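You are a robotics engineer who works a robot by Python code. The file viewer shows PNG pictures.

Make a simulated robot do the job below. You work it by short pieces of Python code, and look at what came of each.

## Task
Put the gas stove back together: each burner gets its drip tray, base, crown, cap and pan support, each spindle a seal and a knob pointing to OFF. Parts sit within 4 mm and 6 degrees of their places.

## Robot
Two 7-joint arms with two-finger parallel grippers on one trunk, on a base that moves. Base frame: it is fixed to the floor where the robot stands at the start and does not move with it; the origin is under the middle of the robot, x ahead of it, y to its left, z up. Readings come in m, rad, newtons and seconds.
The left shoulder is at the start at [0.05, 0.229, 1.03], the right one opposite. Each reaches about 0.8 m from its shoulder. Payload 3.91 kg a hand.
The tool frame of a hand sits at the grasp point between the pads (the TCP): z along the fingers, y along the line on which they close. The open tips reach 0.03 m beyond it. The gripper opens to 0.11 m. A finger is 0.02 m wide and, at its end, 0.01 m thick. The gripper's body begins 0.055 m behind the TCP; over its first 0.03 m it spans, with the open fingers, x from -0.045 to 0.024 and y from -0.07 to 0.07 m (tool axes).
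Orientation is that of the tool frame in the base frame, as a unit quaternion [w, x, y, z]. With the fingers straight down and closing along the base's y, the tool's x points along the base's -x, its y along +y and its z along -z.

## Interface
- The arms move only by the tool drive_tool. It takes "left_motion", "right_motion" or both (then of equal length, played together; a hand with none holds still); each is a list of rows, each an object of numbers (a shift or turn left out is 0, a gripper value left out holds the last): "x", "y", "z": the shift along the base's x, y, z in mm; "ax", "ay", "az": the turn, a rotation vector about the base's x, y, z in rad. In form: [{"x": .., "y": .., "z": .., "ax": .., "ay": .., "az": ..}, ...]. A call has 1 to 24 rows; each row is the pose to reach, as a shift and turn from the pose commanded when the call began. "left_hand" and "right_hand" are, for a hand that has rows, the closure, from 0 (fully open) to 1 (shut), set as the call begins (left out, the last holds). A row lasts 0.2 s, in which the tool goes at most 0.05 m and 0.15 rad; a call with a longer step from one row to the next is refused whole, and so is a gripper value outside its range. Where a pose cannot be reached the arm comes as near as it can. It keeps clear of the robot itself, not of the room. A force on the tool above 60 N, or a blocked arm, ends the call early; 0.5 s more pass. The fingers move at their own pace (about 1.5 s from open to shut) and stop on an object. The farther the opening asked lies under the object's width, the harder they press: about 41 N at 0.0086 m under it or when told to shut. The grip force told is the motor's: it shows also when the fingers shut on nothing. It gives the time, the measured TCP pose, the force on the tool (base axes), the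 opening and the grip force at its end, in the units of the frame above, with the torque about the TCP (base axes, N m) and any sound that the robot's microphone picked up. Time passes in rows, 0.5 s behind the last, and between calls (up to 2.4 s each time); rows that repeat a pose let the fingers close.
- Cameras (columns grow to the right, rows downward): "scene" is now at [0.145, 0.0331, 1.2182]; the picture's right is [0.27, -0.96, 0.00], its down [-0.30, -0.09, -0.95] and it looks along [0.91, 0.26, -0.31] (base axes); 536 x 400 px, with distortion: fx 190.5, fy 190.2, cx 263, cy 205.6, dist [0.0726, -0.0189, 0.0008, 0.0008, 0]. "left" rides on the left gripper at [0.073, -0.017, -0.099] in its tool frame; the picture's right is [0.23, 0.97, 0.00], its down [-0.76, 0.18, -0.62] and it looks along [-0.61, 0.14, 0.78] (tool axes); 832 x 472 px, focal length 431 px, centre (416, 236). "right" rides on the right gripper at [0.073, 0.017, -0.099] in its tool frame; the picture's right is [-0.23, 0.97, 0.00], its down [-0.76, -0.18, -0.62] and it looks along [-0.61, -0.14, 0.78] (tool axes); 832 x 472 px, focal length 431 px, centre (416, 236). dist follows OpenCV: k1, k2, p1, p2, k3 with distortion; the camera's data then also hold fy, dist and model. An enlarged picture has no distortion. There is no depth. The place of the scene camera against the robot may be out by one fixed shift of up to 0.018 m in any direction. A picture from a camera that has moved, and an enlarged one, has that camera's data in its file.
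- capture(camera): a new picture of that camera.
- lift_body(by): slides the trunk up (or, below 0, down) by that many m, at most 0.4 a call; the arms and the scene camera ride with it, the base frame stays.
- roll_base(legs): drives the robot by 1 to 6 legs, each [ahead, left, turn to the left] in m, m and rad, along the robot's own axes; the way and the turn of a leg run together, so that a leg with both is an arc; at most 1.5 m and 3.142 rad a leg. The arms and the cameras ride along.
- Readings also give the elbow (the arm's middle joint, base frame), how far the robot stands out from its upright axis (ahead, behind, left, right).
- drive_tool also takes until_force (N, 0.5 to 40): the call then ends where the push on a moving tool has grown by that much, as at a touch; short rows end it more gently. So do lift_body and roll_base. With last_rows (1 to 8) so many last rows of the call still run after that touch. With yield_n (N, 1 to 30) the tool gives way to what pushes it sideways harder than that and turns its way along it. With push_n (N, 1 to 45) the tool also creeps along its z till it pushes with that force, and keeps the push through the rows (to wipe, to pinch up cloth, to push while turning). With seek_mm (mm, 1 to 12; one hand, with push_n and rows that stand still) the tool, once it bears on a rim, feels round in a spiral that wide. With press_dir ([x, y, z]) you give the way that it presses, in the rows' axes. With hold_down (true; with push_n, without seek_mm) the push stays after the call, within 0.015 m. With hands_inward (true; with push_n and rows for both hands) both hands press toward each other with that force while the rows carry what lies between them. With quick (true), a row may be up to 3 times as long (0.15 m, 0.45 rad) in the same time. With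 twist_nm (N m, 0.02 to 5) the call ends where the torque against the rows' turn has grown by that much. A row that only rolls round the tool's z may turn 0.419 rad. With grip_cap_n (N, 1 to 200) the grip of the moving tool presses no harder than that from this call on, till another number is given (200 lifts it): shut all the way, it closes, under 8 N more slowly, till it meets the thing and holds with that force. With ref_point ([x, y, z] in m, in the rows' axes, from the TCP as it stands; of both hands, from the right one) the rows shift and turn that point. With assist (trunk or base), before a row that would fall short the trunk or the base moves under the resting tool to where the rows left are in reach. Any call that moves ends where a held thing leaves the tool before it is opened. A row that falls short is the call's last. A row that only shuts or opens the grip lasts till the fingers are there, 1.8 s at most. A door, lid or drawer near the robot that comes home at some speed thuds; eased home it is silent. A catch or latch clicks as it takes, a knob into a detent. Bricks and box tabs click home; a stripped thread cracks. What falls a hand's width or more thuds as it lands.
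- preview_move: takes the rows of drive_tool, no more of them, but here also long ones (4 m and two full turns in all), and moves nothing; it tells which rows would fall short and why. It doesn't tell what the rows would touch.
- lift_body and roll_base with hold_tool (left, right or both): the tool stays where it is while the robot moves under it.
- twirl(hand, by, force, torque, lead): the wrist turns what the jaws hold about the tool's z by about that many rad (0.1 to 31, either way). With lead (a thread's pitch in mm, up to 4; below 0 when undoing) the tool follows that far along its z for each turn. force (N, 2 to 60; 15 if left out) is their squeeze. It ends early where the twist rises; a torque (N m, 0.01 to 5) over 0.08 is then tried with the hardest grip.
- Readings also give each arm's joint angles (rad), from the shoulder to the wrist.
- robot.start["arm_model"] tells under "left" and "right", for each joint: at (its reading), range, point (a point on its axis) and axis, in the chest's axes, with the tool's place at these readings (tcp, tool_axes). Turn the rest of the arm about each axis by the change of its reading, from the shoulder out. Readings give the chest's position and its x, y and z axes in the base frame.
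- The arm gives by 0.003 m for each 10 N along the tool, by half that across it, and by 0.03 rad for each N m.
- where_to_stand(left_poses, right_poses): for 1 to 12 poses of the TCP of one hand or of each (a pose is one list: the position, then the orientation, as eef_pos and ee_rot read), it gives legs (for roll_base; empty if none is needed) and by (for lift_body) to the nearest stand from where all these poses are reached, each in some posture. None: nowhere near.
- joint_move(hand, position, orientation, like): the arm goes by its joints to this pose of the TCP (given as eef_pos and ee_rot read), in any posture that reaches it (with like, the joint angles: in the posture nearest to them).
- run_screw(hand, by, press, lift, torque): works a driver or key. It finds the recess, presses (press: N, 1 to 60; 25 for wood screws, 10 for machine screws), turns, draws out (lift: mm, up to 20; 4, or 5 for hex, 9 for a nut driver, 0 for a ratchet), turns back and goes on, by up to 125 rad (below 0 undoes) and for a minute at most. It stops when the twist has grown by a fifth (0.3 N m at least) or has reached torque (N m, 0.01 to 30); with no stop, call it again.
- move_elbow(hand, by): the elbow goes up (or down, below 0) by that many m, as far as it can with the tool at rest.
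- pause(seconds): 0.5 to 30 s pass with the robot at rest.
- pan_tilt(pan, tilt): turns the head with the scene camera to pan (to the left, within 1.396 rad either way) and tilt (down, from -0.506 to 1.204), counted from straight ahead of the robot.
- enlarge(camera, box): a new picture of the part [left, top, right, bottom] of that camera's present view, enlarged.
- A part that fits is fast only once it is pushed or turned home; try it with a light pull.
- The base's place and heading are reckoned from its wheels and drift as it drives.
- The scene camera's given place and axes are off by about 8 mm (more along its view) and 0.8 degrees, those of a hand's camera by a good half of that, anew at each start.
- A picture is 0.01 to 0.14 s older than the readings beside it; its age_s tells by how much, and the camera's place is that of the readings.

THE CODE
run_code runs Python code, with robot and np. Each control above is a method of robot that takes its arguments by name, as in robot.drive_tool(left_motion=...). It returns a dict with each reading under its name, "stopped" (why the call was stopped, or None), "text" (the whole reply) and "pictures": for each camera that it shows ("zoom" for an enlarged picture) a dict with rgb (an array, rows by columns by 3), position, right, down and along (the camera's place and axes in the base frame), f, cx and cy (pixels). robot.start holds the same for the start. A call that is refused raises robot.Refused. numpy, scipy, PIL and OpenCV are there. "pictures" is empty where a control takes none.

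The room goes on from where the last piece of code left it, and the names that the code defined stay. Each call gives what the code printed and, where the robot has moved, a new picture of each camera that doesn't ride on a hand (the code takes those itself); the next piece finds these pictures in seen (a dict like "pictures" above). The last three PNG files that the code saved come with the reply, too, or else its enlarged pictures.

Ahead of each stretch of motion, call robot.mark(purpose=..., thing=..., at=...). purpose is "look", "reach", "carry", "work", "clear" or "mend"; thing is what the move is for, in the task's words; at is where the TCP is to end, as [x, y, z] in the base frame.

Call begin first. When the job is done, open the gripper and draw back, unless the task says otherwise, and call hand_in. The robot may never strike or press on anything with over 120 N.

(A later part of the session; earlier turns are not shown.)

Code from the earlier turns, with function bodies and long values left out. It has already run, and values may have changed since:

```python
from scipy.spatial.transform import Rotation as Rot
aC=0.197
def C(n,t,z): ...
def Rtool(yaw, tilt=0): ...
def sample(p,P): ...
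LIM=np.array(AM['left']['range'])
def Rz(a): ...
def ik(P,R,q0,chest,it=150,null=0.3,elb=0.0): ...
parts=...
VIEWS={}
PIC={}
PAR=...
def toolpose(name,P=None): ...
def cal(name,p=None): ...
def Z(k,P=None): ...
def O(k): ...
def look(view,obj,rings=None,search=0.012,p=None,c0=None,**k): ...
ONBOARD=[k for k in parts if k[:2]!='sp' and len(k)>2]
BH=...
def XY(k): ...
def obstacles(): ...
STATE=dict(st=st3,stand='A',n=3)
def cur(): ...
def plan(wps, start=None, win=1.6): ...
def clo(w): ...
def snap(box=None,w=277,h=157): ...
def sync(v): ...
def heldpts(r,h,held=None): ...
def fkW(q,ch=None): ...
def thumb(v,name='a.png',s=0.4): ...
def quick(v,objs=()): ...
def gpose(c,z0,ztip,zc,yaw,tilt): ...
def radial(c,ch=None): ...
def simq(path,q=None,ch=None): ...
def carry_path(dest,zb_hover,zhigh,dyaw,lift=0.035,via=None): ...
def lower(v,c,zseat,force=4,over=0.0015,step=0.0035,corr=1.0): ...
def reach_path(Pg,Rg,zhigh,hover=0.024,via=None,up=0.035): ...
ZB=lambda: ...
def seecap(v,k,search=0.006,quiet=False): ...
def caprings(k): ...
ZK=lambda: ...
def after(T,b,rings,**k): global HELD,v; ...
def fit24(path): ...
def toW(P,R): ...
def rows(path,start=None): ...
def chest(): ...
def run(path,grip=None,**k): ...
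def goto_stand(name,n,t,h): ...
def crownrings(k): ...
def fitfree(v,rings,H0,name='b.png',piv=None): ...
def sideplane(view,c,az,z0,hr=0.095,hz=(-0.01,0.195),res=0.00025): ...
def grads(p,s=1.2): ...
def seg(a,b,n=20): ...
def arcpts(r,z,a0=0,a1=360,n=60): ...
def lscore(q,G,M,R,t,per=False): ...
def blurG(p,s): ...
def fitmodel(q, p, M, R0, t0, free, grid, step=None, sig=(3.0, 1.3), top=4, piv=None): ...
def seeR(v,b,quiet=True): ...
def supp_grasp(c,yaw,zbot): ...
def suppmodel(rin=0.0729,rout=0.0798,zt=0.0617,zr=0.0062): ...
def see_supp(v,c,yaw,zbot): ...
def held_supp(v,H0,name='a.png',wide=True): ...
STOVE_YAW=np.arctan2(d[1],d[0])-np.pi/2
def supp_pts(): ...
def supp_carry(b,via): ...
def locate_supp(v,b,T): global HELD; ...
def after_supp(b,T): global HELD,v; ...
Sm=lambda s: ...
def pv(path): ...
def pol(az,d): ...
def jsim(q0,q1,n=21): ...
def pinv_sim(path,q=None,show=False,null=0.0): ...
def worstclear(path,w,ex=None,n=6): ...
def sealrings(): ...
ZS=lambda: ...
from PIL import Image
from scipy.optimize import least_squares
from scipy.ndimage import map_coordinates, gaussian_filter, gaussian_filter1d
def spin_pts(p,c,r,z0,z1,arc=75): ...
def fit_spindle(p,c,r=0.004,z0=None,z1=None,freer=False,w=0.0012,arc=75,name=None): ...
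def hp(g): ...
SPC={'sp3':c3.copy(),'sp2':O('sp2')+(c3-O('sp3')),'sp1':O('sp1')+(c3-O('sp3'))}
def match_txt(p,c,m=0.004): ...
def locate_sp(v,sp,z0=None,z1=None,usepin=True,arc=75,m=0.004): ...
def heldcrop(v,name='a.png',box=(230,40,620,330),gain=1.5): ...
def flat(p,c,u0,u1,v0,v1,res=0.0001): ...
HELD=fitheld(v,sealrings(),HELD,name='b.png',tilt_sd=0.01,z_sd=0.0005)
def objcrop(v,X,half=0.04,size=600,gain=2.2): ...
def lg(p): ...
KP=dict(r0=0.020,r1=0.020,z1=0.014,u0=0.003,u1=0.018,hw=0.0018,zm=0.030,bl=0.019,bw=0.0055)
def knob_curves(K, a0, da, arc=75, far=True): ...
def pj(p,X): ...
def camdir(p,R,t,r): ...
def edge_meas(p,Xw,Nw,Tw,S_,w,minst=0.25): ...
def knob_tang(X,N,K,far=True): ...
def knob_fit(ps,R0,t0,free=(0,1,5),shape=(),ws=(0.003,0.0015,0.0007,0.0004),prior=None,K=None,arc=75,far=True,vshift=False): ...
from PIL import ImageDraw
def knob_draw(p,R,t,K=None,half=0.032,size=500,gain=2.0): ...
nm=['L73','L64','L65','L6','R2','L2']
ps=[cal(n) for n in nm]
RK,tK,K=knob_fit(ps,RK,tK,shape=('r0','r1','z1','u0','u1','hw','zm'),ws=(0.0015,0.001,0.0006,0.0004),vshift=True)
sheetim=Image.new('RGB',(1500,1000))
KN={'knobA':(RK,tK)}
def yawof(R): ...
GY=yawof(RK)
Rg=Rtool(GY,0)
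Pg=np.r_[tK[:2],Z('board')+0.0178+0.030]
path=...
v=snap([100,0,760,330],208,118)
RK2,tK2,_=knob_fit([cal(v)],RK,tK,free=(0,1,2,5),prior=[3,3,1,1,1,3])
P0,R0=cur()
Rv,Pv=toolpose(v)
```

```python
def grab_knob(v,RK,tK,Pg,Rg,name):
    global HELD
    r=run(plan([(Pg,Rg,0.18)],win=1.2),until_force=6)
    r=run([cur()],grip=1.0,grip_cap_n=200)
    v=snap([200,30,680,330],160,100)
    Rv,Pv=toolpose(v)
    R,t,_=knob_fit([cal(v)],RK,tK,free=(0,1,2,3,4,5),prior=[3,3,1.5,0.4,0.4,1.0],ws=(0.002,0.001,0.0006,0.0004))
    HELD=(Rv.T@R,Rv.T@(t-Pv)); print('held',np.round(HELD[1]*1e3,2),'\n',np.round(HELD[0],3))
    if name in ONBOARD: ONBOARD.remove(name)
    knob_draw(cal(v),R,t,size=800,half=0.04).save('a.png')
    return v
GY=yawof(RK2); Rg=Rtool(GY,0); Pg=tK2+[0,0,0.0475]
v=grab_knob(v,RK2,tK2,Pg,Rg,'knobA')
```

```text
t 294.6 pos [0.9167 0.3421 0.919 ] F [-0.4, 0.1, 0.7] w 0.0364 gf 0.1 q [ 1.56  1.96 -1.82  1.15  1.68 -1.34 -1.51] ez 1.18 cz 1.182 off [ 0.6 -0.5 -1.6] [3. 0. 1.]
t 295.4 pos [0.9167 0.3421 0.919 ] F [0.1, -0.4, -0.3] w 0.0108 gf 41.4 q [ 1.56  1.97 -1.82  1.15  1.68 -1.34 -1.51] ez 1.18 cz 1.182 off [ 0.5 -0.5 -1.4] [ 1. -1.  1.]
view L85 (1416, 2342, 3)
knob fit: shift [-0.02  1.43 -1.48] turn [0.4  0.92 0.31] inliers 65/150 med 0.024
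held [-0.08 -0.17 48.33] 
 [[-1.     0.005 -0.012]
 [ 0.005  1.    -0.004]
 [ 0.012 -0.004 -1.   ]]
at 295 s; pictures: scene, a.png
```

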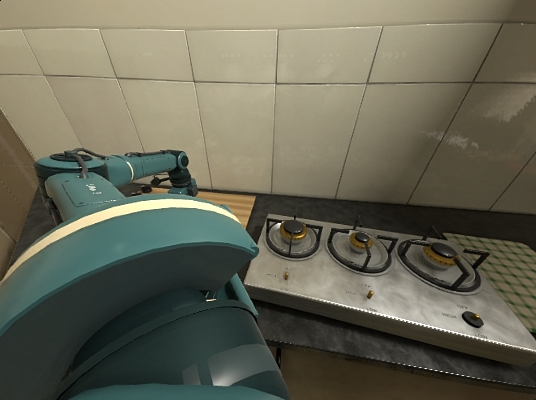

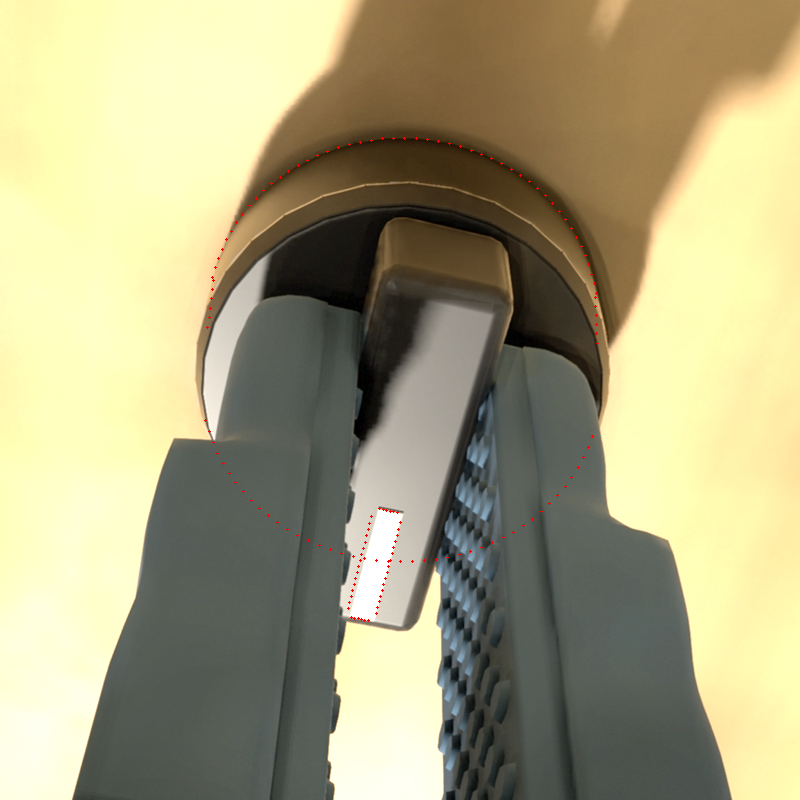

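```python
def knob_held(v,prior=(1.5,1.5,0.6,0.15,0.15,1.0),H=None,name='b.png',ws=(0.0012,0.0007,0.0004)):
    H=H or HELD; Rv,Pv=toolpose(v)
    R,t,_=knob_fit([cal(v)],Rv@H[0],Pv+Rv@H[1],free=(0,1,2,3,4,5),prior=list(prior),ws=ws)
    Hn=(Rv.T@R,Rv.T@(t-Pv)); print('held',np.round(Hn[1]*1e3,2),'axis',np.round(Hn[0][:,2]*1e3,0),'yaw',np.round(np.degrees(np.arctan2(Hn[0][1,0],-Hn[0][0,0])),2))
    if name: knob_draw(cal(v),R,t,size=700,half=0.04).save(name)
    return Hn
HK0=(np.diag([-1.,1,-1]),np.array([0,0,0.048]))
HELD=knob_held(v,H=HK0,prior=(1.5,1.5,1.0,0.1,0.1,1.0))
sync(v); P0,R0=cur()
dy=STOVE_YAW-yawof(R0@HELD[0]); print(np.degrees(dy))
via=[(0.93,0.28,0.99,0.1),(0.955,0.13,1.045,0.27),(0.95,-0.06,1.068,0.5),(0.88,-0.27,1.07,0.78),(0.80,-0.41,1.062,0.95)]
path,Pe,Re=carry_path(SPC['sp3'],Z('stove')+0.027,1.06,dy,via=via)
exk=heldpts(0.021,0.029)
print(len(path),worstclear(path,0.012,exk)); qe=pinv_sim(path); simq(path); print(pv(path))
for P,R in path: print(np.round(P,3))
```

```text
knob fit: shift [ 0.06 -0.19 -0.22] turn [ 0.1   0.54 -0.03] inliers 63/150 med 0.037
held [-0.06 -0.19 48.22] axis [   -9.    -2. -1000.] yaw -0.03
85.77635790994056
28 [('board', (8, 0)), ('b1', (16, 10)), ('sp3', (18, 26)), ('b3', (20, 20)), ('b2', (21, 19)), ('stove', (27, 27))]
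   pinv: end [ 1.52  0.28 -1.43  1.27  1.48 -1.68  1.81] err 0.000 margin 0.19 elbow low 1.17 dq 0.19
model: end q [ 1.66  0.28 -1.65  1.27  1.66 -1.55  1.81] margin 0.18 q4 1.16..1.68 elbow low 1.18 end 1.21 err 0.000 ('b1', 145)
every row is in reach
[0.918 0.343 0.928]
[0.918 0.34  0.949]
[0.923 0.317 0.97 ]
[0.93  0.281 0.988]
[0.936 0.244 1.003]
[0.942 0.205 1.017]
[0.949 0.167 1.031]
[0.954 0.129 1.043]
[0.954 0.089 1.05 ]
[0.953 0.048 1.055]
[0.952 0.007 1.06 ]
[ 0.951 -0.033  1.065]
[ 0.945 -0.073  1.068]
[ 0.933 -0.112  1.068]
[ 0.92  -0.151  1.069]
[ 0.907 -0.19   1.069]
[ 0.894 -0.229  1.07 ]
[ 0.88  -0.267  1.07 ]
[ 0.861 -0.303  1.068]
[ 0.841 -0.339  1.066]
[ 0.82  -0.375  1.064]
[ 0.797 -0.4    1.061]
[ 0.779 -0.411  1.052]
[ 0.774 -0.432  1.037]
[ 0.772 -0.446  1.024]
[ 0.772 -0.448  1.016]
[ 0.772 -0.448  1.012]
[ 0.772 -0.448  1.01 ]
at 295 s; pictures: scene, b.png
```

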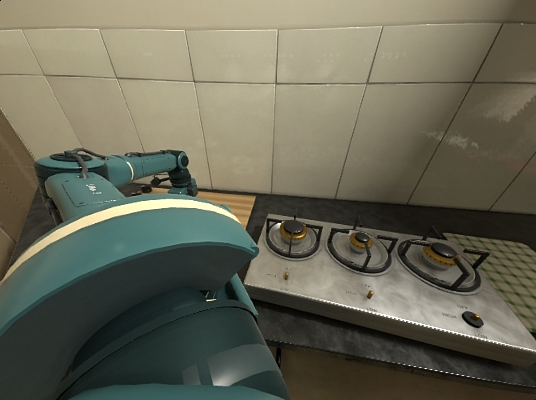

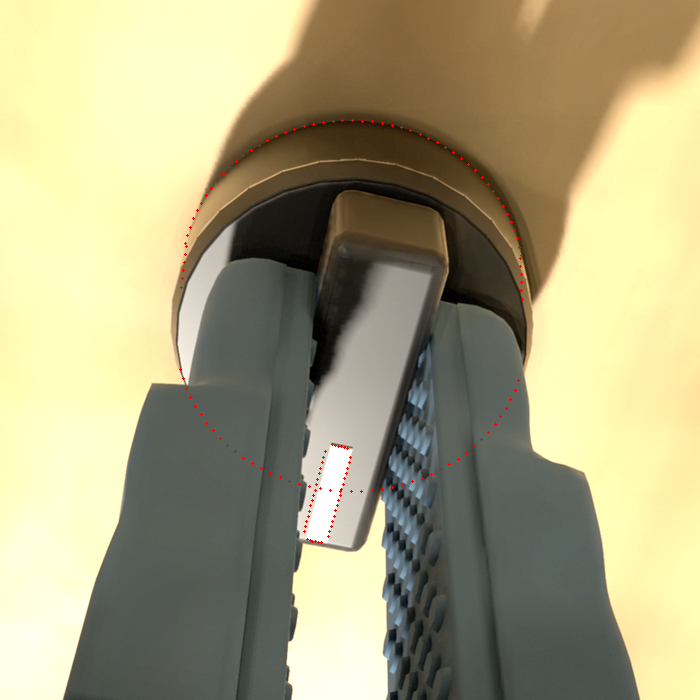

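```python
HELD=(HK0[0],HELD[1])
path,Pe,Re=carry_path(SPC['sp3'],Z('stove')+0.026,1.06,dy,via=via)
robot.mark(purpose='carry',thing='knob',at=[float(SPC['sp3'][0]),float(SPC['sp3'][1]),0.991])
r=run(path)
v=snap([200,0,680,330],160,91)
Hn=knob_held(v,prior=(1.5,1.5,0.6,0.1,0.1,1.0)); HELD=(HELD[0],Hn[1])
X=locate_sp(v,'sp3',usepin=False)
Rv,Pv=toolpose(v); print('mark az',np.degrees(yawof(Rv@Hn[0])))
heldcrop(v)
```

```text
t 302.0 pos [ 0.7704 -0.4465  1.0092] F [0.5, 0.3, 0.4] w 0.0108 gf 40.9 q [ 1.51  0.28 -1.4   1.28  1.47 -1.69  1.81] ez 1.16 cz 1.179 off [-1.6  1.6 -0. ] [-8. -6. -2.]
view L86 (1711, 2491, 3)
knob fit: shift [ 0.21  0.08 -0.06] turn [ 0.08  0.02 -0.19] inliers 66/150 med 0.032
held [-0.27 -0.11 48.28] axis [   -0.    -1. -1000.] yaw -0.19
prints 4 camera shift [ 0.95 -0.73  0.29  1.98] res 0.02
part - pin, mm [-0.23 -0.17] bottom above stove 26.7 tilt mrad [-3.9  6.2]
mark az 5.931398048928292
at 302 s; pictures: scene, b.png, a.png
```

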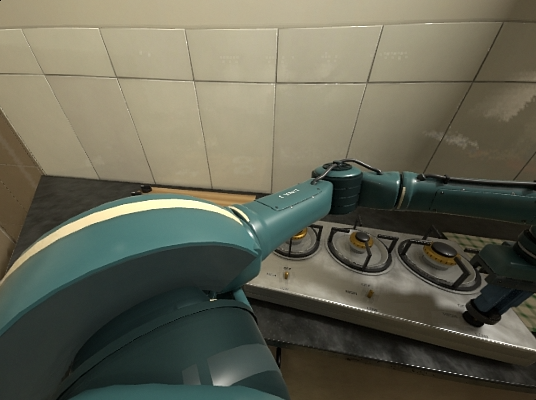

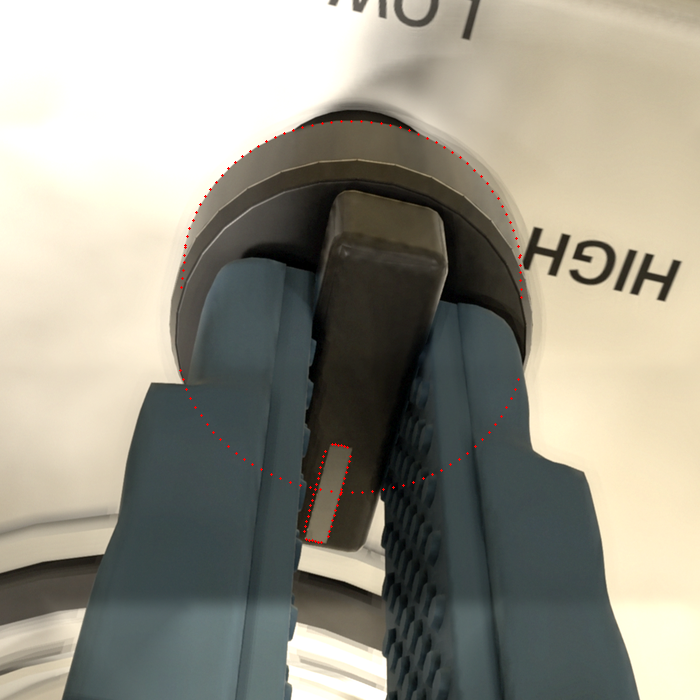

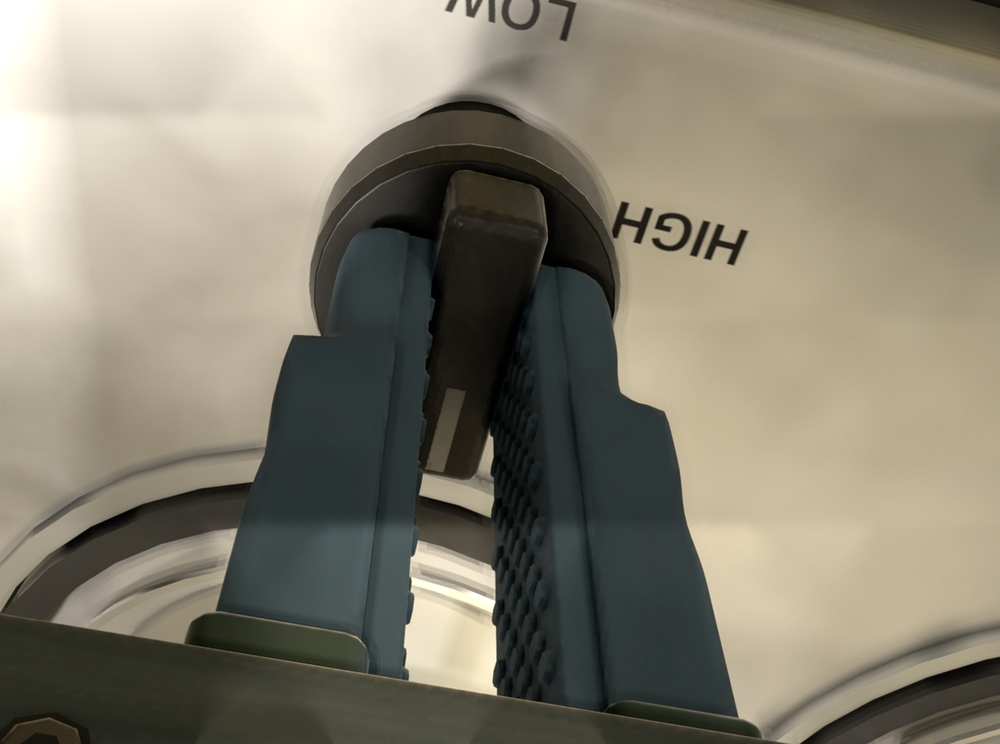

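```python
robot.mark(purpose='work',thing='knob',at=[float(SPC['sp3'][0]),float(SPC['sp3'][1]),0.991])
def snd(r): return [l for l in r['text'].split('\n') if any(w in l.lower() for w in ('sound','heard','click','thud','snap','sank','sink','seek'))]
r=lower(v,SPC['sp3'],Z('stove')+0.008,force=6,over=0.002,step=0.0035,corr=0.8); print(snd(r))
v=snap([200,0,680,330],160,91)
Hn=knob_held(v,prior=(1.5,1.5,0.6,0.1,0.1,1.0),name=None)
X=locate_sp(v,'sp3',usepin=False)
heldcrop(v)
```

```text
t 303.9 pos [ 0.7715 -0.447   0.9926] F [-0.7, -1.0, 0.9] w 0.0108 gf 41.0 q [ 1.5   0.28 -1.44  1.28  1.47 -1.65  1.8 ] ez 1.16 cz 1.177 off [-0.1  0.9  3.3] [0. 4. 1.]
   >> heard: snap
   >> stopped in row 6 (left hand): the force on the tool changed by as much as was asked; the commanded pose now lies on the row's line, as far along as the tool got
part bottom above its seat, mm: 1.3
['heard: snap']
view L87 (1711, 2491, 3)
knob fit: shift [-0.1   0.13  0.14] turn [-0.03  0.05  0.07] inliers 80/150 med 0.026
held [-0.16  0.03 48.14] axis [   -1.     1. -1000.] yaw 0.07
prints 4 camera shift [-0.07 -0.51 -0.1   1.65] res 0.02
part - pin, mm [-0.01 -0.2 ] bottom above stove 8.8 tilt mrad [-0.6  5.7]
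at 304 s; pictures: scene, a.png
```

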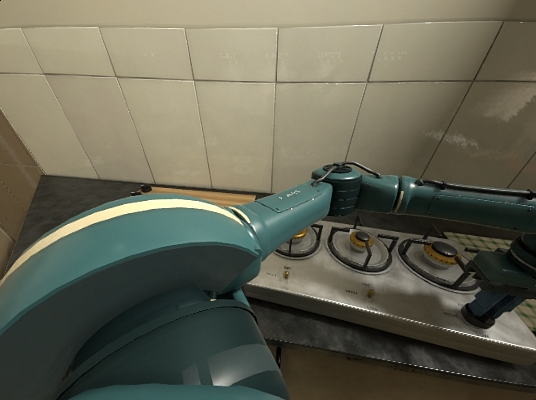

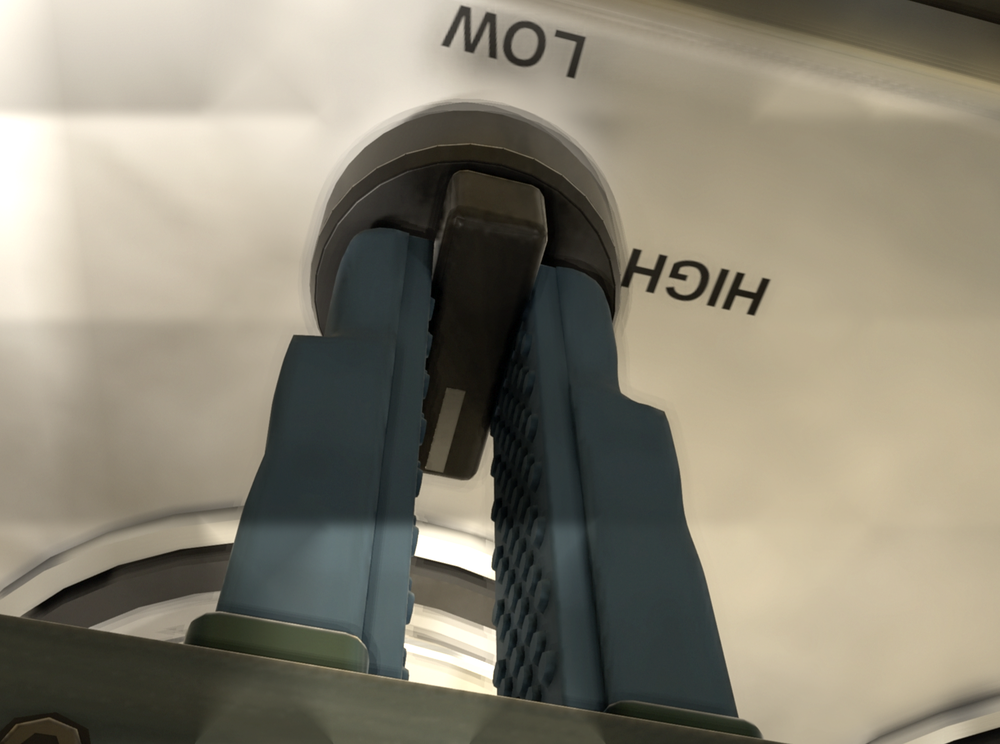

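```python
def pull_test(n=5,step=0.0006):
    P0,R0=cur()
    r=run([(P0+[0,0,step*(i+1)],R0) for i in range(n)],until_force=3); print(snd(r),r['left_force'])
    return r
r=pull_test()
v=snap([200,0,680,330],160,91)
Hn=knob_held(v,prior=(1.5,1.5,0.6,0.1,0.1,1.0),name=None)
X=locate_sp(v,'sp3',usepin=False)
Rv,Pv=toolpose(v); print('mark az',np.degrees(yawof(Rv@Hn[0])), 'knob bottom',((Pv+Rv@Hn[1])[2]-Z('stove'))*1e3)
heldcrop(v)
```

```text
t 305.6 pos [ 0.7715 -0.447   0.9926] F [0.9, 0.3, 0.4] w 0.0108 gf 41.0 q [ 1.5   0.28 -1.44  1.28  1.47 -1.65  1.8 ] ez 1.16 cz 1.177 off [ 0.  0. -3.] [0. 0. 0.]
   >> stopped in row 5 (left hand): the force on the tool changed by as much as was asked; the commanded pose now lies on the row's line, as far along as the tool got
[] [0.9, 0.3, 0.4]
view L88 (1711, 2491, 3)
knob fit: shift [-0.11  0.14  0.14] turn [-0.03  0.05  0.04] inliers 80/150 med 0.028
held [-0.16  0.03 48.14] axis [   -1.     1. -1000.] yaw 0.04
prints 4 camera shift [-0.06 -0.49 -0.12  1.52] res 0.01
part - pin, mm [-0.   -0.19] bottom above stove 8.8 tilt mrad [-1.   5.8]
mark az 6.168094574946693 knob bottom 8.936074201869149
at 306 s; pictures: scene, a.png
```

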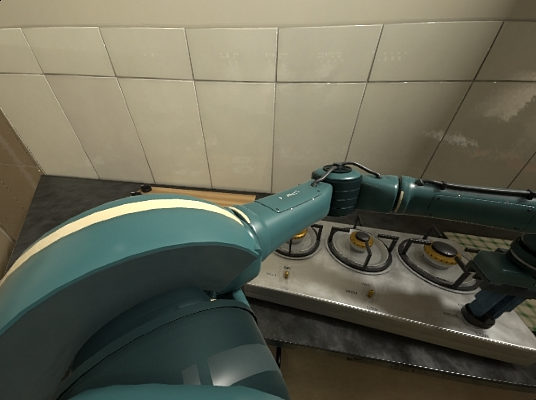

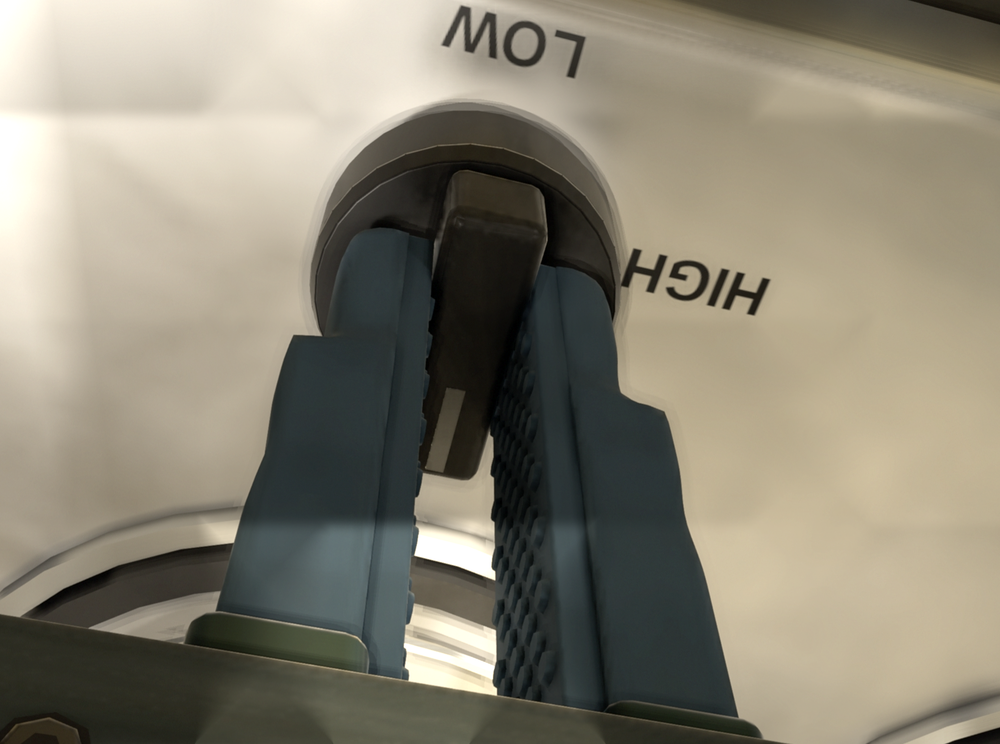

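```python
BH['sp3']=[(0.021,0.038)]
VK=v
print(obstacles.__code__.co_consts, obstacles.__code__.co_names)
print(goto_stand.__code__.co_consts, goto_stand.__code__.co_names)
print([ (k,VIEWS[k].get('cam'),VIEWS[k].get('stand')) for k in VIEWS if not k.startswith('L')])
for nm_ in ('S0','S1','S2','S3'):
    x=globals()[nm_]; print(nm_,type(x), x['rgb'].shape if isinstance(x,dict) else '', np.round(x['along'],2) if isinstance(x,dict) else '')
ims=[Image.fromarray(globals()[n]['rgb']).resize((804,600)) for n in ('S0','S1','S2','S3') if isinstance(globals()[n],dict)]
sh_=Image.new('RGB',(1608,1200))
for i,im in enumerate(ims): sh_.paste(im,((i%2)*804,(i//2)*600))
sh_.save('a.png')
```

```text
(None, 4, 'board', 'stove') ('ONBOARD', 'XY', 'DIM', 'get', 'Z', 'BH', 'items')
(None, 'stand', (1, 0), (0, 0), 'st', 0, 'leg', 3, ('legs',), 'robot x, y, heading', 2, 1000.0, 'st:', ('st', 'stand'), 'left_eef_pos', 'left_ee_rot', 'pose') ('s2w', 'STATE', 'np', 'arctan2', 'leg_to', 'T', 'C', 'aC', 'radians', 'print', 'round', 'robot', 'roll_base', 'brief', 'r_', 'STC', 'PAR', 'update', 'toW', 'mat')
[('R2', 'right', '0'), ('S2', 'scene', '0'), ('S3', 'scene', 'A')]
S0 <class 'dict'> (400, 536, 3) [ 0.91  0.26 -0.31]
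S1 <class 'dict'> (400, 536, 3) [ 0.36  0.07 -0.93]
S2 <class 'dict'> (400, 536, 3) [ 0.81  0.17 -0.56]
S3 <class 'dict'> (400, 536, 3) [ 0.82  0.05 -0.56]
at 306 s; pictures: a.png
```

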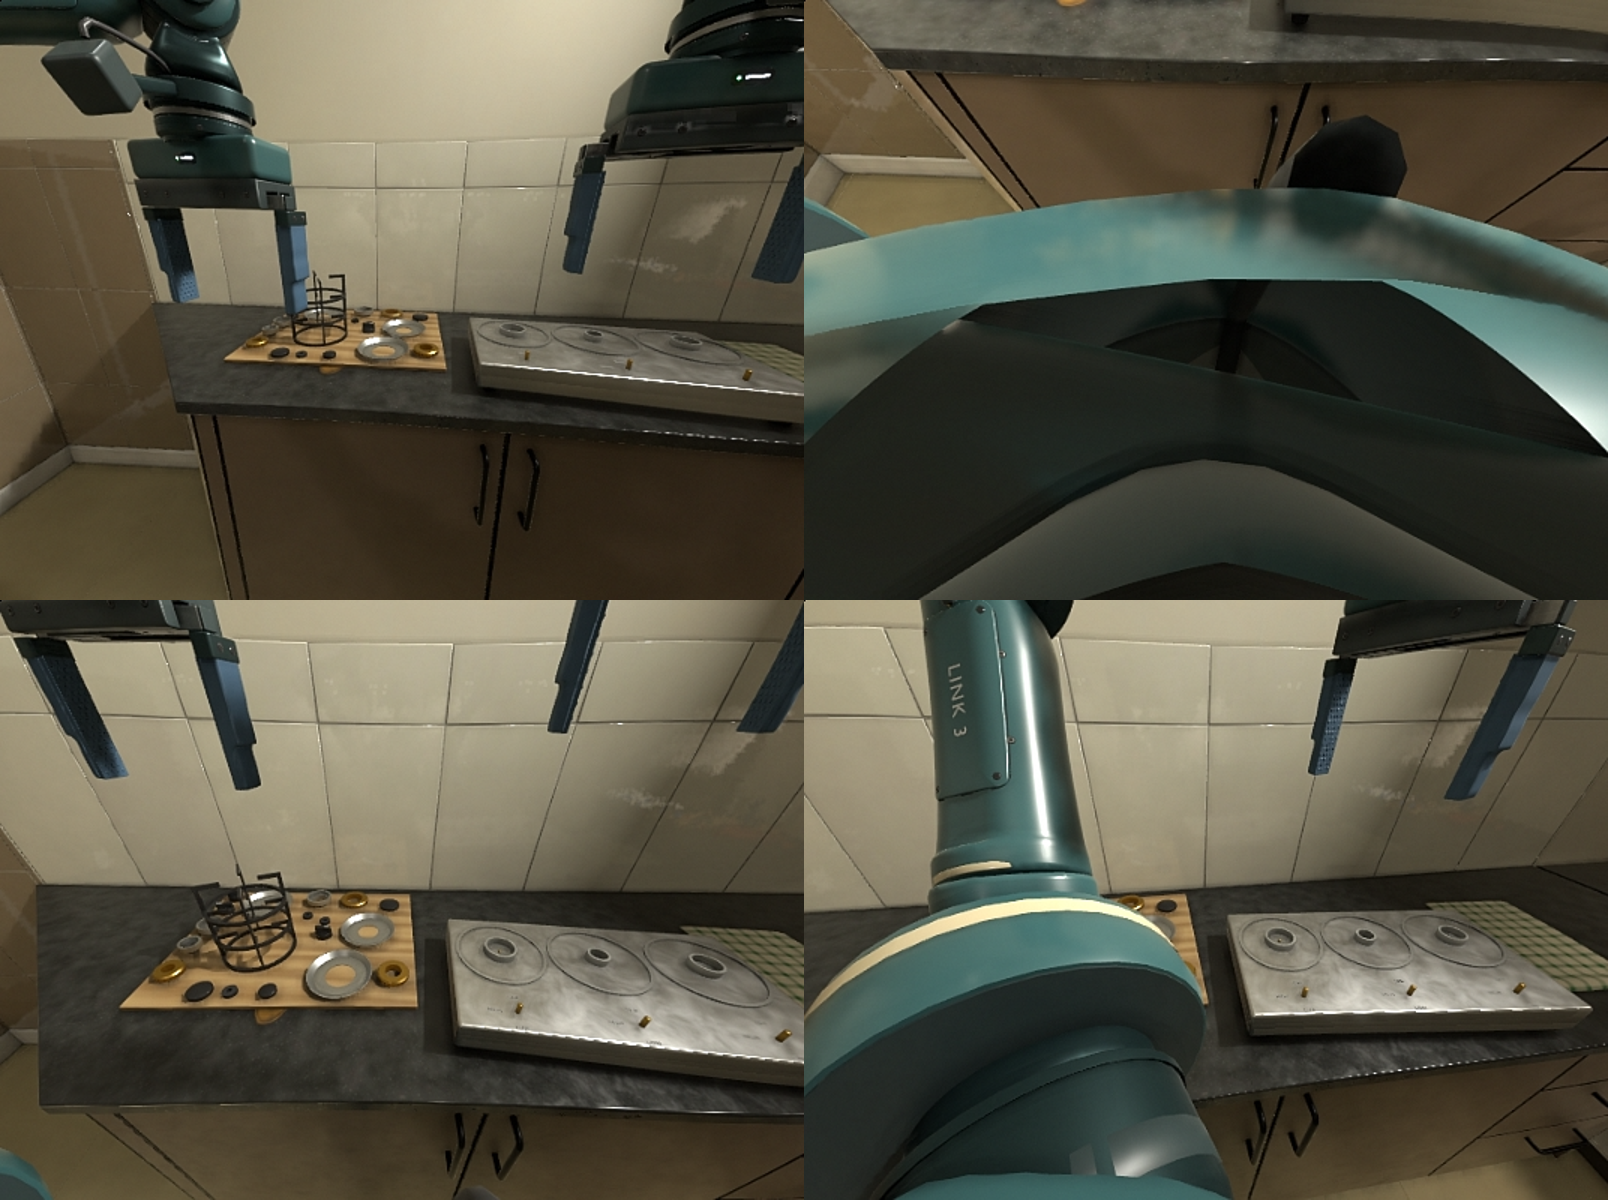

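```python
def views_of(X,minres=2.0):
    vs=[]
    for name in VIEWS:
        if name not in PIC or name.startswith('S'): continue
        try: p=cal(name)
        except Exception: continue
        uv,D=pj(p,np.array([X])); uv=uv[0]; D=D[0]; H_,W_=p['rgb'].shape[:2]; m=0.025*p['f']/D
        if D>0 and m<uv[0]<W_-m and m<uv[1]<H_-m and p['f']/D/1000>minres: vs.append((round(p['f']/D/1000,1),name))
    return sorted(vs)[::-1]
XB=np.array([0.99,0.651,Z('board')+0.016])
vs=views_of(XB,1.2); print(vs)
names=[n for _,n in vs[:20]]
sheetim=Image.new('RGB',(1600,1280))
for i,n in enumerate(names):
    im=objcrop(n,XB,half=0.07,size=320,gain=1.8); ImageDraw.Draw(im).text((4,4),n,fill=(255,0,0)); sheetim.paste(im,((i%5)*320,(i//5)*320))
sheetim.save('a.png')
```

```text
[(np.float64(8.4), 'L39'), (np.float64(7.6), 'L42'), (np.float64(7.1), 'L23'), (np.float64(6.7), 'L22'), (np.float64(2.9), 'L2'), (np.float64(2.8), 'L7'), (np.float64(2.8), 'L53'), (np.float64(2.8), 'L52'), (np.float64(2.5), 'L4')]
at 306 s; pictures: a.png
```

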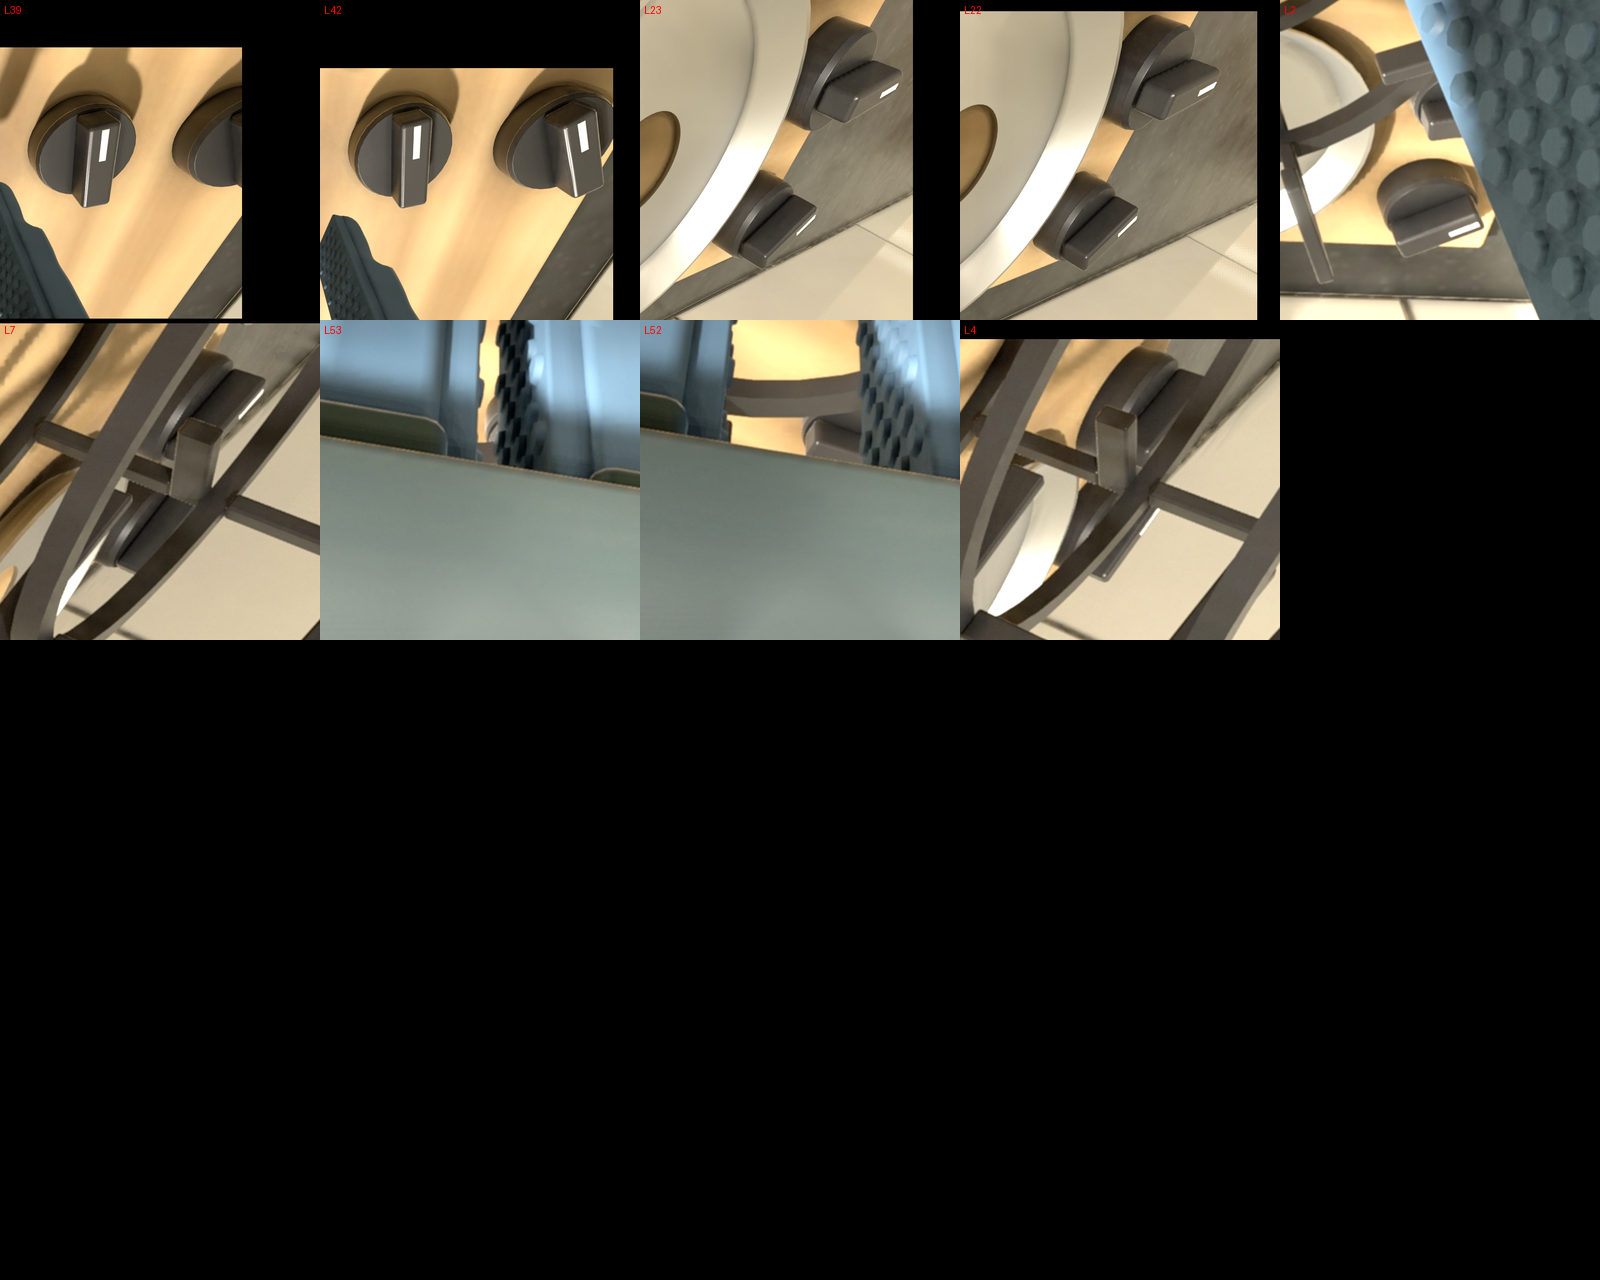

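```python
sheetim=Image.new('RGB',(1600,400))
for j,(k,c,a,nm) in enumerate((('knobB',(0.960,0.642),113,['L39','L42','L22']),('knobC',(1.021,0.660),131,['L42','L22','L2']))):
    ps=[cal(n) for n in nm]; R,t=Rz(np.radians(a)),np.r_[c,Z('board')]
    for it in range(2): R,t,_=knob_fit(ps,R,t,ws=(0.003,0.002,0.001,0.0006),vshift=(it==1))
    KN[k]=(R,t); print(k,t,np.degrees(yawof(R)))
    for i in range(2): sheetim.paste(knob_draw(ps[i],R,t,size=400),((2*j+i)*400,0))
sheetim.save('a.png')
def endgrip(R,t,tau,zc=0.0245,back=0.005):
    # pads on the bar's two ends, the hand leaning by tau; bar centre at height zc lies 'back' behind the tips
    Rg=Rtool(yawof(R)-np.pi/2,np.radians(tau)); c=t+[0,0,zc]
    return c-Rg[:,2]*(0.03-back),Rg
print(np.round(Rtool(0,0.3),2))
def chest_at(n,t,h,z=1.182): return (np.r_[C(n,t,0)[:2],z],aC+np.radians(h))
print(chest(),chest_at(0.295,-0.206,-52))
def tryik(P,R,ch,q1=1.6):
    d=P[:2]-0.2*R[:2,2]-(ch[0][:2]+Rz(ch[1])[:2,:2]@[0.05,0.229]); az=np.arctan2(d[1],d[0])-ch[1]; D=np.hypot(*d)
    e=np.arccos(min(0.97,D/0.61)); yaw=np.arctan2(-R[1,0],-R[0,0])
    q0=np.array([q1,az+e,-1.6,2*e+0.2,1.6,-1.5,((yaw-ch[1]-az+0.35+np.pi)%(2*np.pi))-np.pi])
    q=ik(P,R,np.clip(q0,LIM[:,0]+.01,LIM[:,1]-.01),ch,it=120,null=0.05)[0]; err=np.linalg.norm(fkW(q,ch)[0]-P)
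    return q,err
for h in (-60,-70):
  for t0 in (0.05,0.12,0.19):
    for tau in (18,24):
        ch=chest_at(0.291,t0,h); out=[]
        for nm_,(R,t) in (('B',KN['knobB']),('C',KN['knobC']),('s2',(Rz(STOVE_YAW),np.r_[SPC['sp2'],Z('stove')+0.008])),('s1',(Rz(STOVE_YAW),np.r_[SPC['sp1'],Z('stove')+0.008]))):
            P,Rg=endgrip(R,t,tau); q,err=tryik(P,Rg,ch); out.append('%s q2 %.2f q4 %.2f q6 %.2f%s'%(nm_,q[1],q[3],q[5],' ERR%.0f'%(err*1e3) if err>0.001 else ''))
        print(h,t0,tau,' | '.join(out))
```

```text
knob fit: shift [ 0.34 -1.83  0.  ] turn [ 0.    0.   10.85] inliers 57/450 med 0.220
knob fit: shift [-7.76 -2.61  0.  ] turn [ 0.    0.   -7.74] inliers 157/450 med 0.103
knobB [0.968 0.638 0.872] 116.10630636455792
knob fit: shift [ 1.71 -3.19  0.  ] turn [0.   0.   4.84] inliers 124/450 med 0.247
knob fit: shift [-0.03 -0.08  0.  ] turn [0.   0.   0.19] inliers 228/450 med 0.071
knobC [1.0224 0.6634 0.872 ] 136.02741569717688
[[-0.96  0.    0.3 ]
 [ 0.    1.    0.  ]
 [-0.3   0.   -0.96]]
(array([ 0.3286, -0.1444,  1.1771]), np.float64(-0.7091978862368163)) (array([ 0.3296, -0.1443,  1.182 ]), np.float64(-0.7105712110370515))
-60 0.05 18 B q2 1.95 q4 0.73 q6 -1.07 | C q2 1.54 q4 0.22 q6 -0.99 ERR23 | s2 q2 0.51 q4 1.37 q6 -1.25 | s1 q2 1.09 q4 2.08 q6 -1.26
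-60 0.05 24 B q2 2.05 q4 0.91 q6 -0.96 | C q2 1.52 q4 0.22 q6 -0.90 ERR8 | s2 q2 0.58 q4 1.47 q6 -1.15 | s1 q2 1.16 q4 2.14 q6 -1.15
-60 0.12 18 B q2 1.97 q4 1.02 q6 -1.03 | C q2 1.47 q4 0.20 q6 -1.06 | s2 q2 0.25 q4 0.93 q6 -1.25 | s1 q2 0.87 q4 1.84 q6 -1.26
-60 0.12 24 B q2 2.04 q4 1.16 q6 -0.93 | C q2 1.68 q4 0.64 q6 -0.91 | s2 q2 0.34 q4 1.08 q6 -1.14 | s1 q2 0.94 q4 1.91 q6 -1.16
-60 0.19 18 B q2 1.92 q4 1.20 q6 -1.03 | C q2 1.61 q4 0.67 q6 -1.06 | s2 q2 -0.10 q4 0.29 q6 -1.23 ERR18 | s1 q2 0.66 q4 1.54 q6 -1.25
-60 0.19 24 B q2 1.98 q4 1.32 q6 -0.95 | C q2 1.69 q4 0.86 q6 -0.98 | s2 q2 -0.11 q4 0.23 q6 -1.15 | s1 q2 0.73 q4 1.63 q6 -1.16
-70 0.05 18 B q2 2.12 q4 0.55 q6 -1.13 | C q2 1.84 q4 0.20 q6 -1.02 ERR34 | s2 q2 0.80 q4 1.59 q6 -1.26 | s1 q2 1.38 q4 2.23 q6 -1.26
-70 0.05 24 B q2 2.24 q4 0.78 q6 -1.01 | C q2 1.85 q4 0.16 q6 -0.95 ERR17 | s2 q2 0.87 q4 1.67 q6 -1.16 | s1 q2 1.46 q4 2.28 q6 -1.14
-70 0.12 18 B q2 2.19 q4 0.94 q6 -1.09 | C q2 1.79 q4 0.14 q6 -1.14 ERR5 | s2 q2 0.58 q4 1.22 q6 -1.25 | s1 q2 1.16 q4 2.00 q6 -1.26
-70 0.12 24 B q2 2.27 q4 1.09 q6 -0.97 | C q2 1.93 q4 0.53 q6 -1.01 | s2 q2 0.65 q4 1.34 q6 -1.14 | s1 q2 1.22 q4 2.07 q6 -1.15
-70 0.19 18 B q2 2.17 q4 1.16 q6 -1.06 | C q2 1.85 q4 0.63 q6 -1.08 | s2 q2 0.27 q4 0.67 q6 -1.25 | s1 q2 0.95 q4 1.73 q6 -1.26
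-70 0.19 24 B q2 2.23 q4 1.29 q6 -0.96 | C q2 1.93 q4 0.84 q6 -0.99 | s2 q2 0.38 q4 0.87 q6 -1.13 | s1 q2 1.01 q4 1.81 q6 -1.15
at 306 s; pictures: a.png
```

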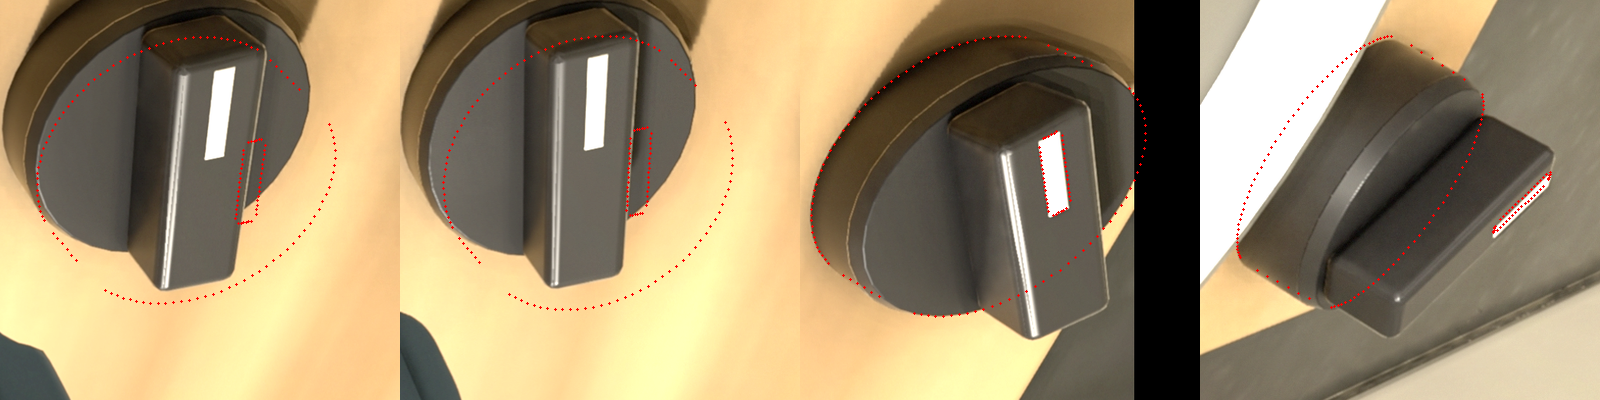

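```python
from scipy import ndimage as ndi
def mark_init(p,c,az,half=0.035):
    res=0.0002; u=np.arange(-half,half,res); U,V=np.meshgrid(u,u,indexing='ij')
    X=np.stack([c[0]+U,c[1]+V,np.full(U.shape,Z('board')+KP['zm'])],-1)
    rgb=np.asarray(sample(p,X),float).reshape(*U.shape,3); m=(rgb[...,2]>0.72*rgb[...,0])&(rgb.mean(2)>130)
    lab,n=ndi.label(ndi.binary_opening(m,iterations=3)); best=None
    for i in range(1,n+1):
        pts=np.c_[U[lab==i],V[lab==i]]; A=len(pts)*res**2
        if not 20e-6<A<60e-6: continue
        w_,e=np.linalg.eigh(np.cov(pts.T)); d=e[:,1]*np.sign(e[:,1]@[np.cos(az),np.sin(az)])
        best=(Rz(np.arctan2(d[1],d[0])),np.r_[c+pts.mean(0)-d*(KP['u0']+KP['u1'])/2,Z('board')])
    return best
ps=[cal(n) for n in ['L39','L42','L22']]
R,t=mark_init(ps[1],np.array([0.960,0.642]),np.radians(113)); print(t,np.degrees(yawof(R)))
R,t,_=knob_fit(ps,R,t,ws=(0.002,0.001,0.0006),vshift=True); KN['knobB']=(R,t); print(t,np.degrees(yawof(R)))
for k in ('knobB','knobC'): parts[k]=tuple(KN[k][1][:2]) if not isinstance(parts[k],np.ndarray) else KN[k][1][:2]
print(XY('knobB'),XY('knobC'))
sheetim=Image.new('RGB',(1200,400))
for i in range(3): sheetim.paste(knob_draw(ps[i],R,t,size=400),(i*400,0))
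sheetim.save('a.png')
# way to sealC
print(O('sealC'),radial(O('sealC')))
P0,R0=cur(); Rv,Pv=toolpose(v); print((Pv-P0)*1e3)
STATE['pose']=(Pv+[0,0,0.0005],R0)
GY=np.radians(40); Pg,Rg=gpose(O('sealC'),Z('board'),0.002,0.005,GY,0)
path=reach_path(Pg,Rg,1.055,hover=0.016,via=[(0.83,-0.34,1.055,0.1),(0.925,-0.07,1.055,0.4),(0.905,0.18,1.01,0.7),(0.79,0.38,0.965,0.92)],up=0.035)
print(len(path),worstclear(path,0.04)); qe=pinv_sim(path+[(Pg,Rg)]); simq(path); print(pv(path+[(Pg,Rg)]))
```

```text
[0.957  0.6459 0.872 ] 115.21577424318158
knob fit: shift [-0.03 -0.42  0.  ] turn [0.   0.   0.02] inliers 295/450 med 0.056
[0.9574 0.646  0.872 ] 115.23818905508296
[0.9574 0.646 ] [1.0224 0.6634]
[0.7099 0.4485] (np.float64(1.1646628932816756), np.float64(0.4916430334318978))
[ 0.2791 -1.0676 -0.5047]
28 [('sp3', (-1, 0)), ('b1', (10, 13)), ('sealC', (12, 27)), ('board', (18, 27)), ('b3', (24, 4)), ('stove', (27, 0))]
   pinv: end [ 1.61  2.53 -1.82  1.37  1.59 -1.34  0.24] err 0.000 margin 0.02 elbow low 1.16 dq 0.14
model: end q [ 1.54  2.53 -1.8   1.38  1.65 -1.33  0.24] margin 0.02 q4 1.28..1.82 elbow low 1.16 end 1.18 err 0.000 ('b1', 109)
every row is in reach
at 306 s; pictures: scene, a.png
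```

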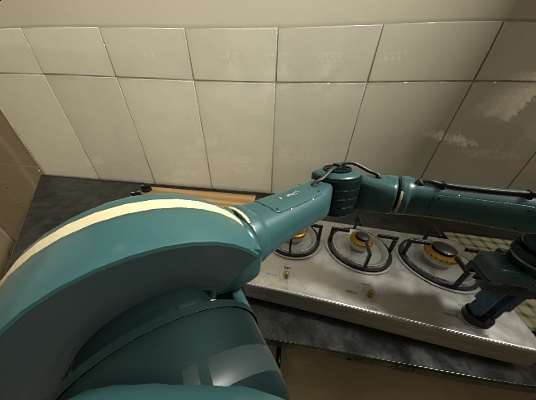

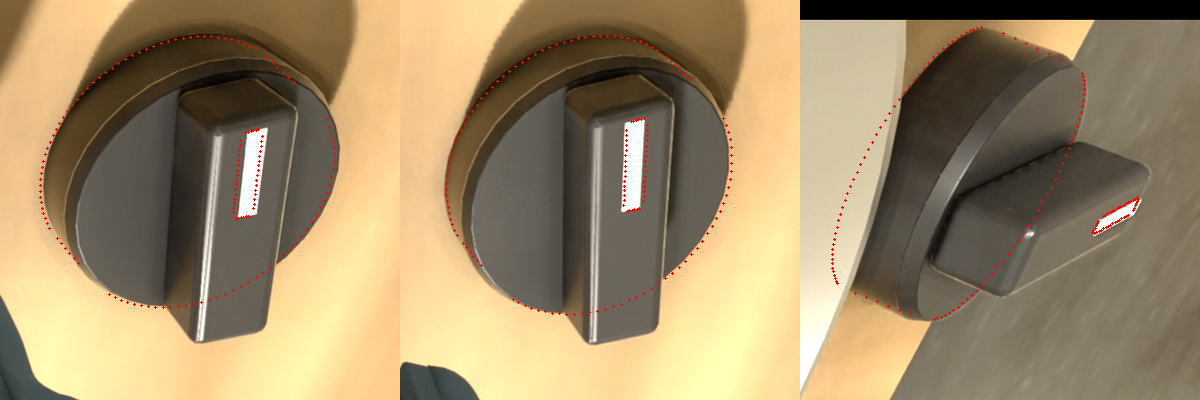

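```python
path=reach_path(Pg,Rg,1.055,hover=0.016,via=[(0.83,-0.34,1.057,0.1),(0.935,-0.05,1.058,0.4),(0.915,0.18,1.015,0.7),(0.79,0.38,0.965,0.92)],up=0.035)
print(len(path),worstclear(path,0.04)); txt=pv(path+[(Pg,Rg)]); print(txt); assert txt.startswith('every')
robot.mark(purpose='reach',thing='seal',at=[float(x) for x in Pg])
r=run(path,grip=clo(0.040))
v=snap([0,0,832,330])
look(v,'sealC',search=0.006); quick(v,['sealC'])
P0,R0=cur(); Rv,Pv=toolpose(v); print((Pv-P0)*1e3, O('sealC'))
thumb(v)
```

```text
29 [('sp3', (-1, 0)), ('sealC', (12, 28)), ('board', (18, 28)), ('b1', (19, 13)), ('b3', (24, 4)), ('stove', (27, 0))]
every row is in reach
t 312.6 pos [0.7082 0.4485 0.9203] F [-0.9, -0.5, -0.6] w 0.0396 gf 0.2 q [ 1.58  2.55 -1.78  1.4   1.6  -1.36  0.25] ez 1.17 cz 1.177 off [-1.7 -0.   0.3] [ 5. -2.  2.]
view L89 (991, 2499, 3)
L89 sealC out d [0.64 0.08] dr 0.05 n 109 rms 0.04
L89 sealC in d [0.68 0.1 ] dr 0.12 n 115 rms 0.02
[-1.1422 -0.3125 -1.1183] [0.7099 0.4485]
at 313 s; pictures: scene, a.png
```

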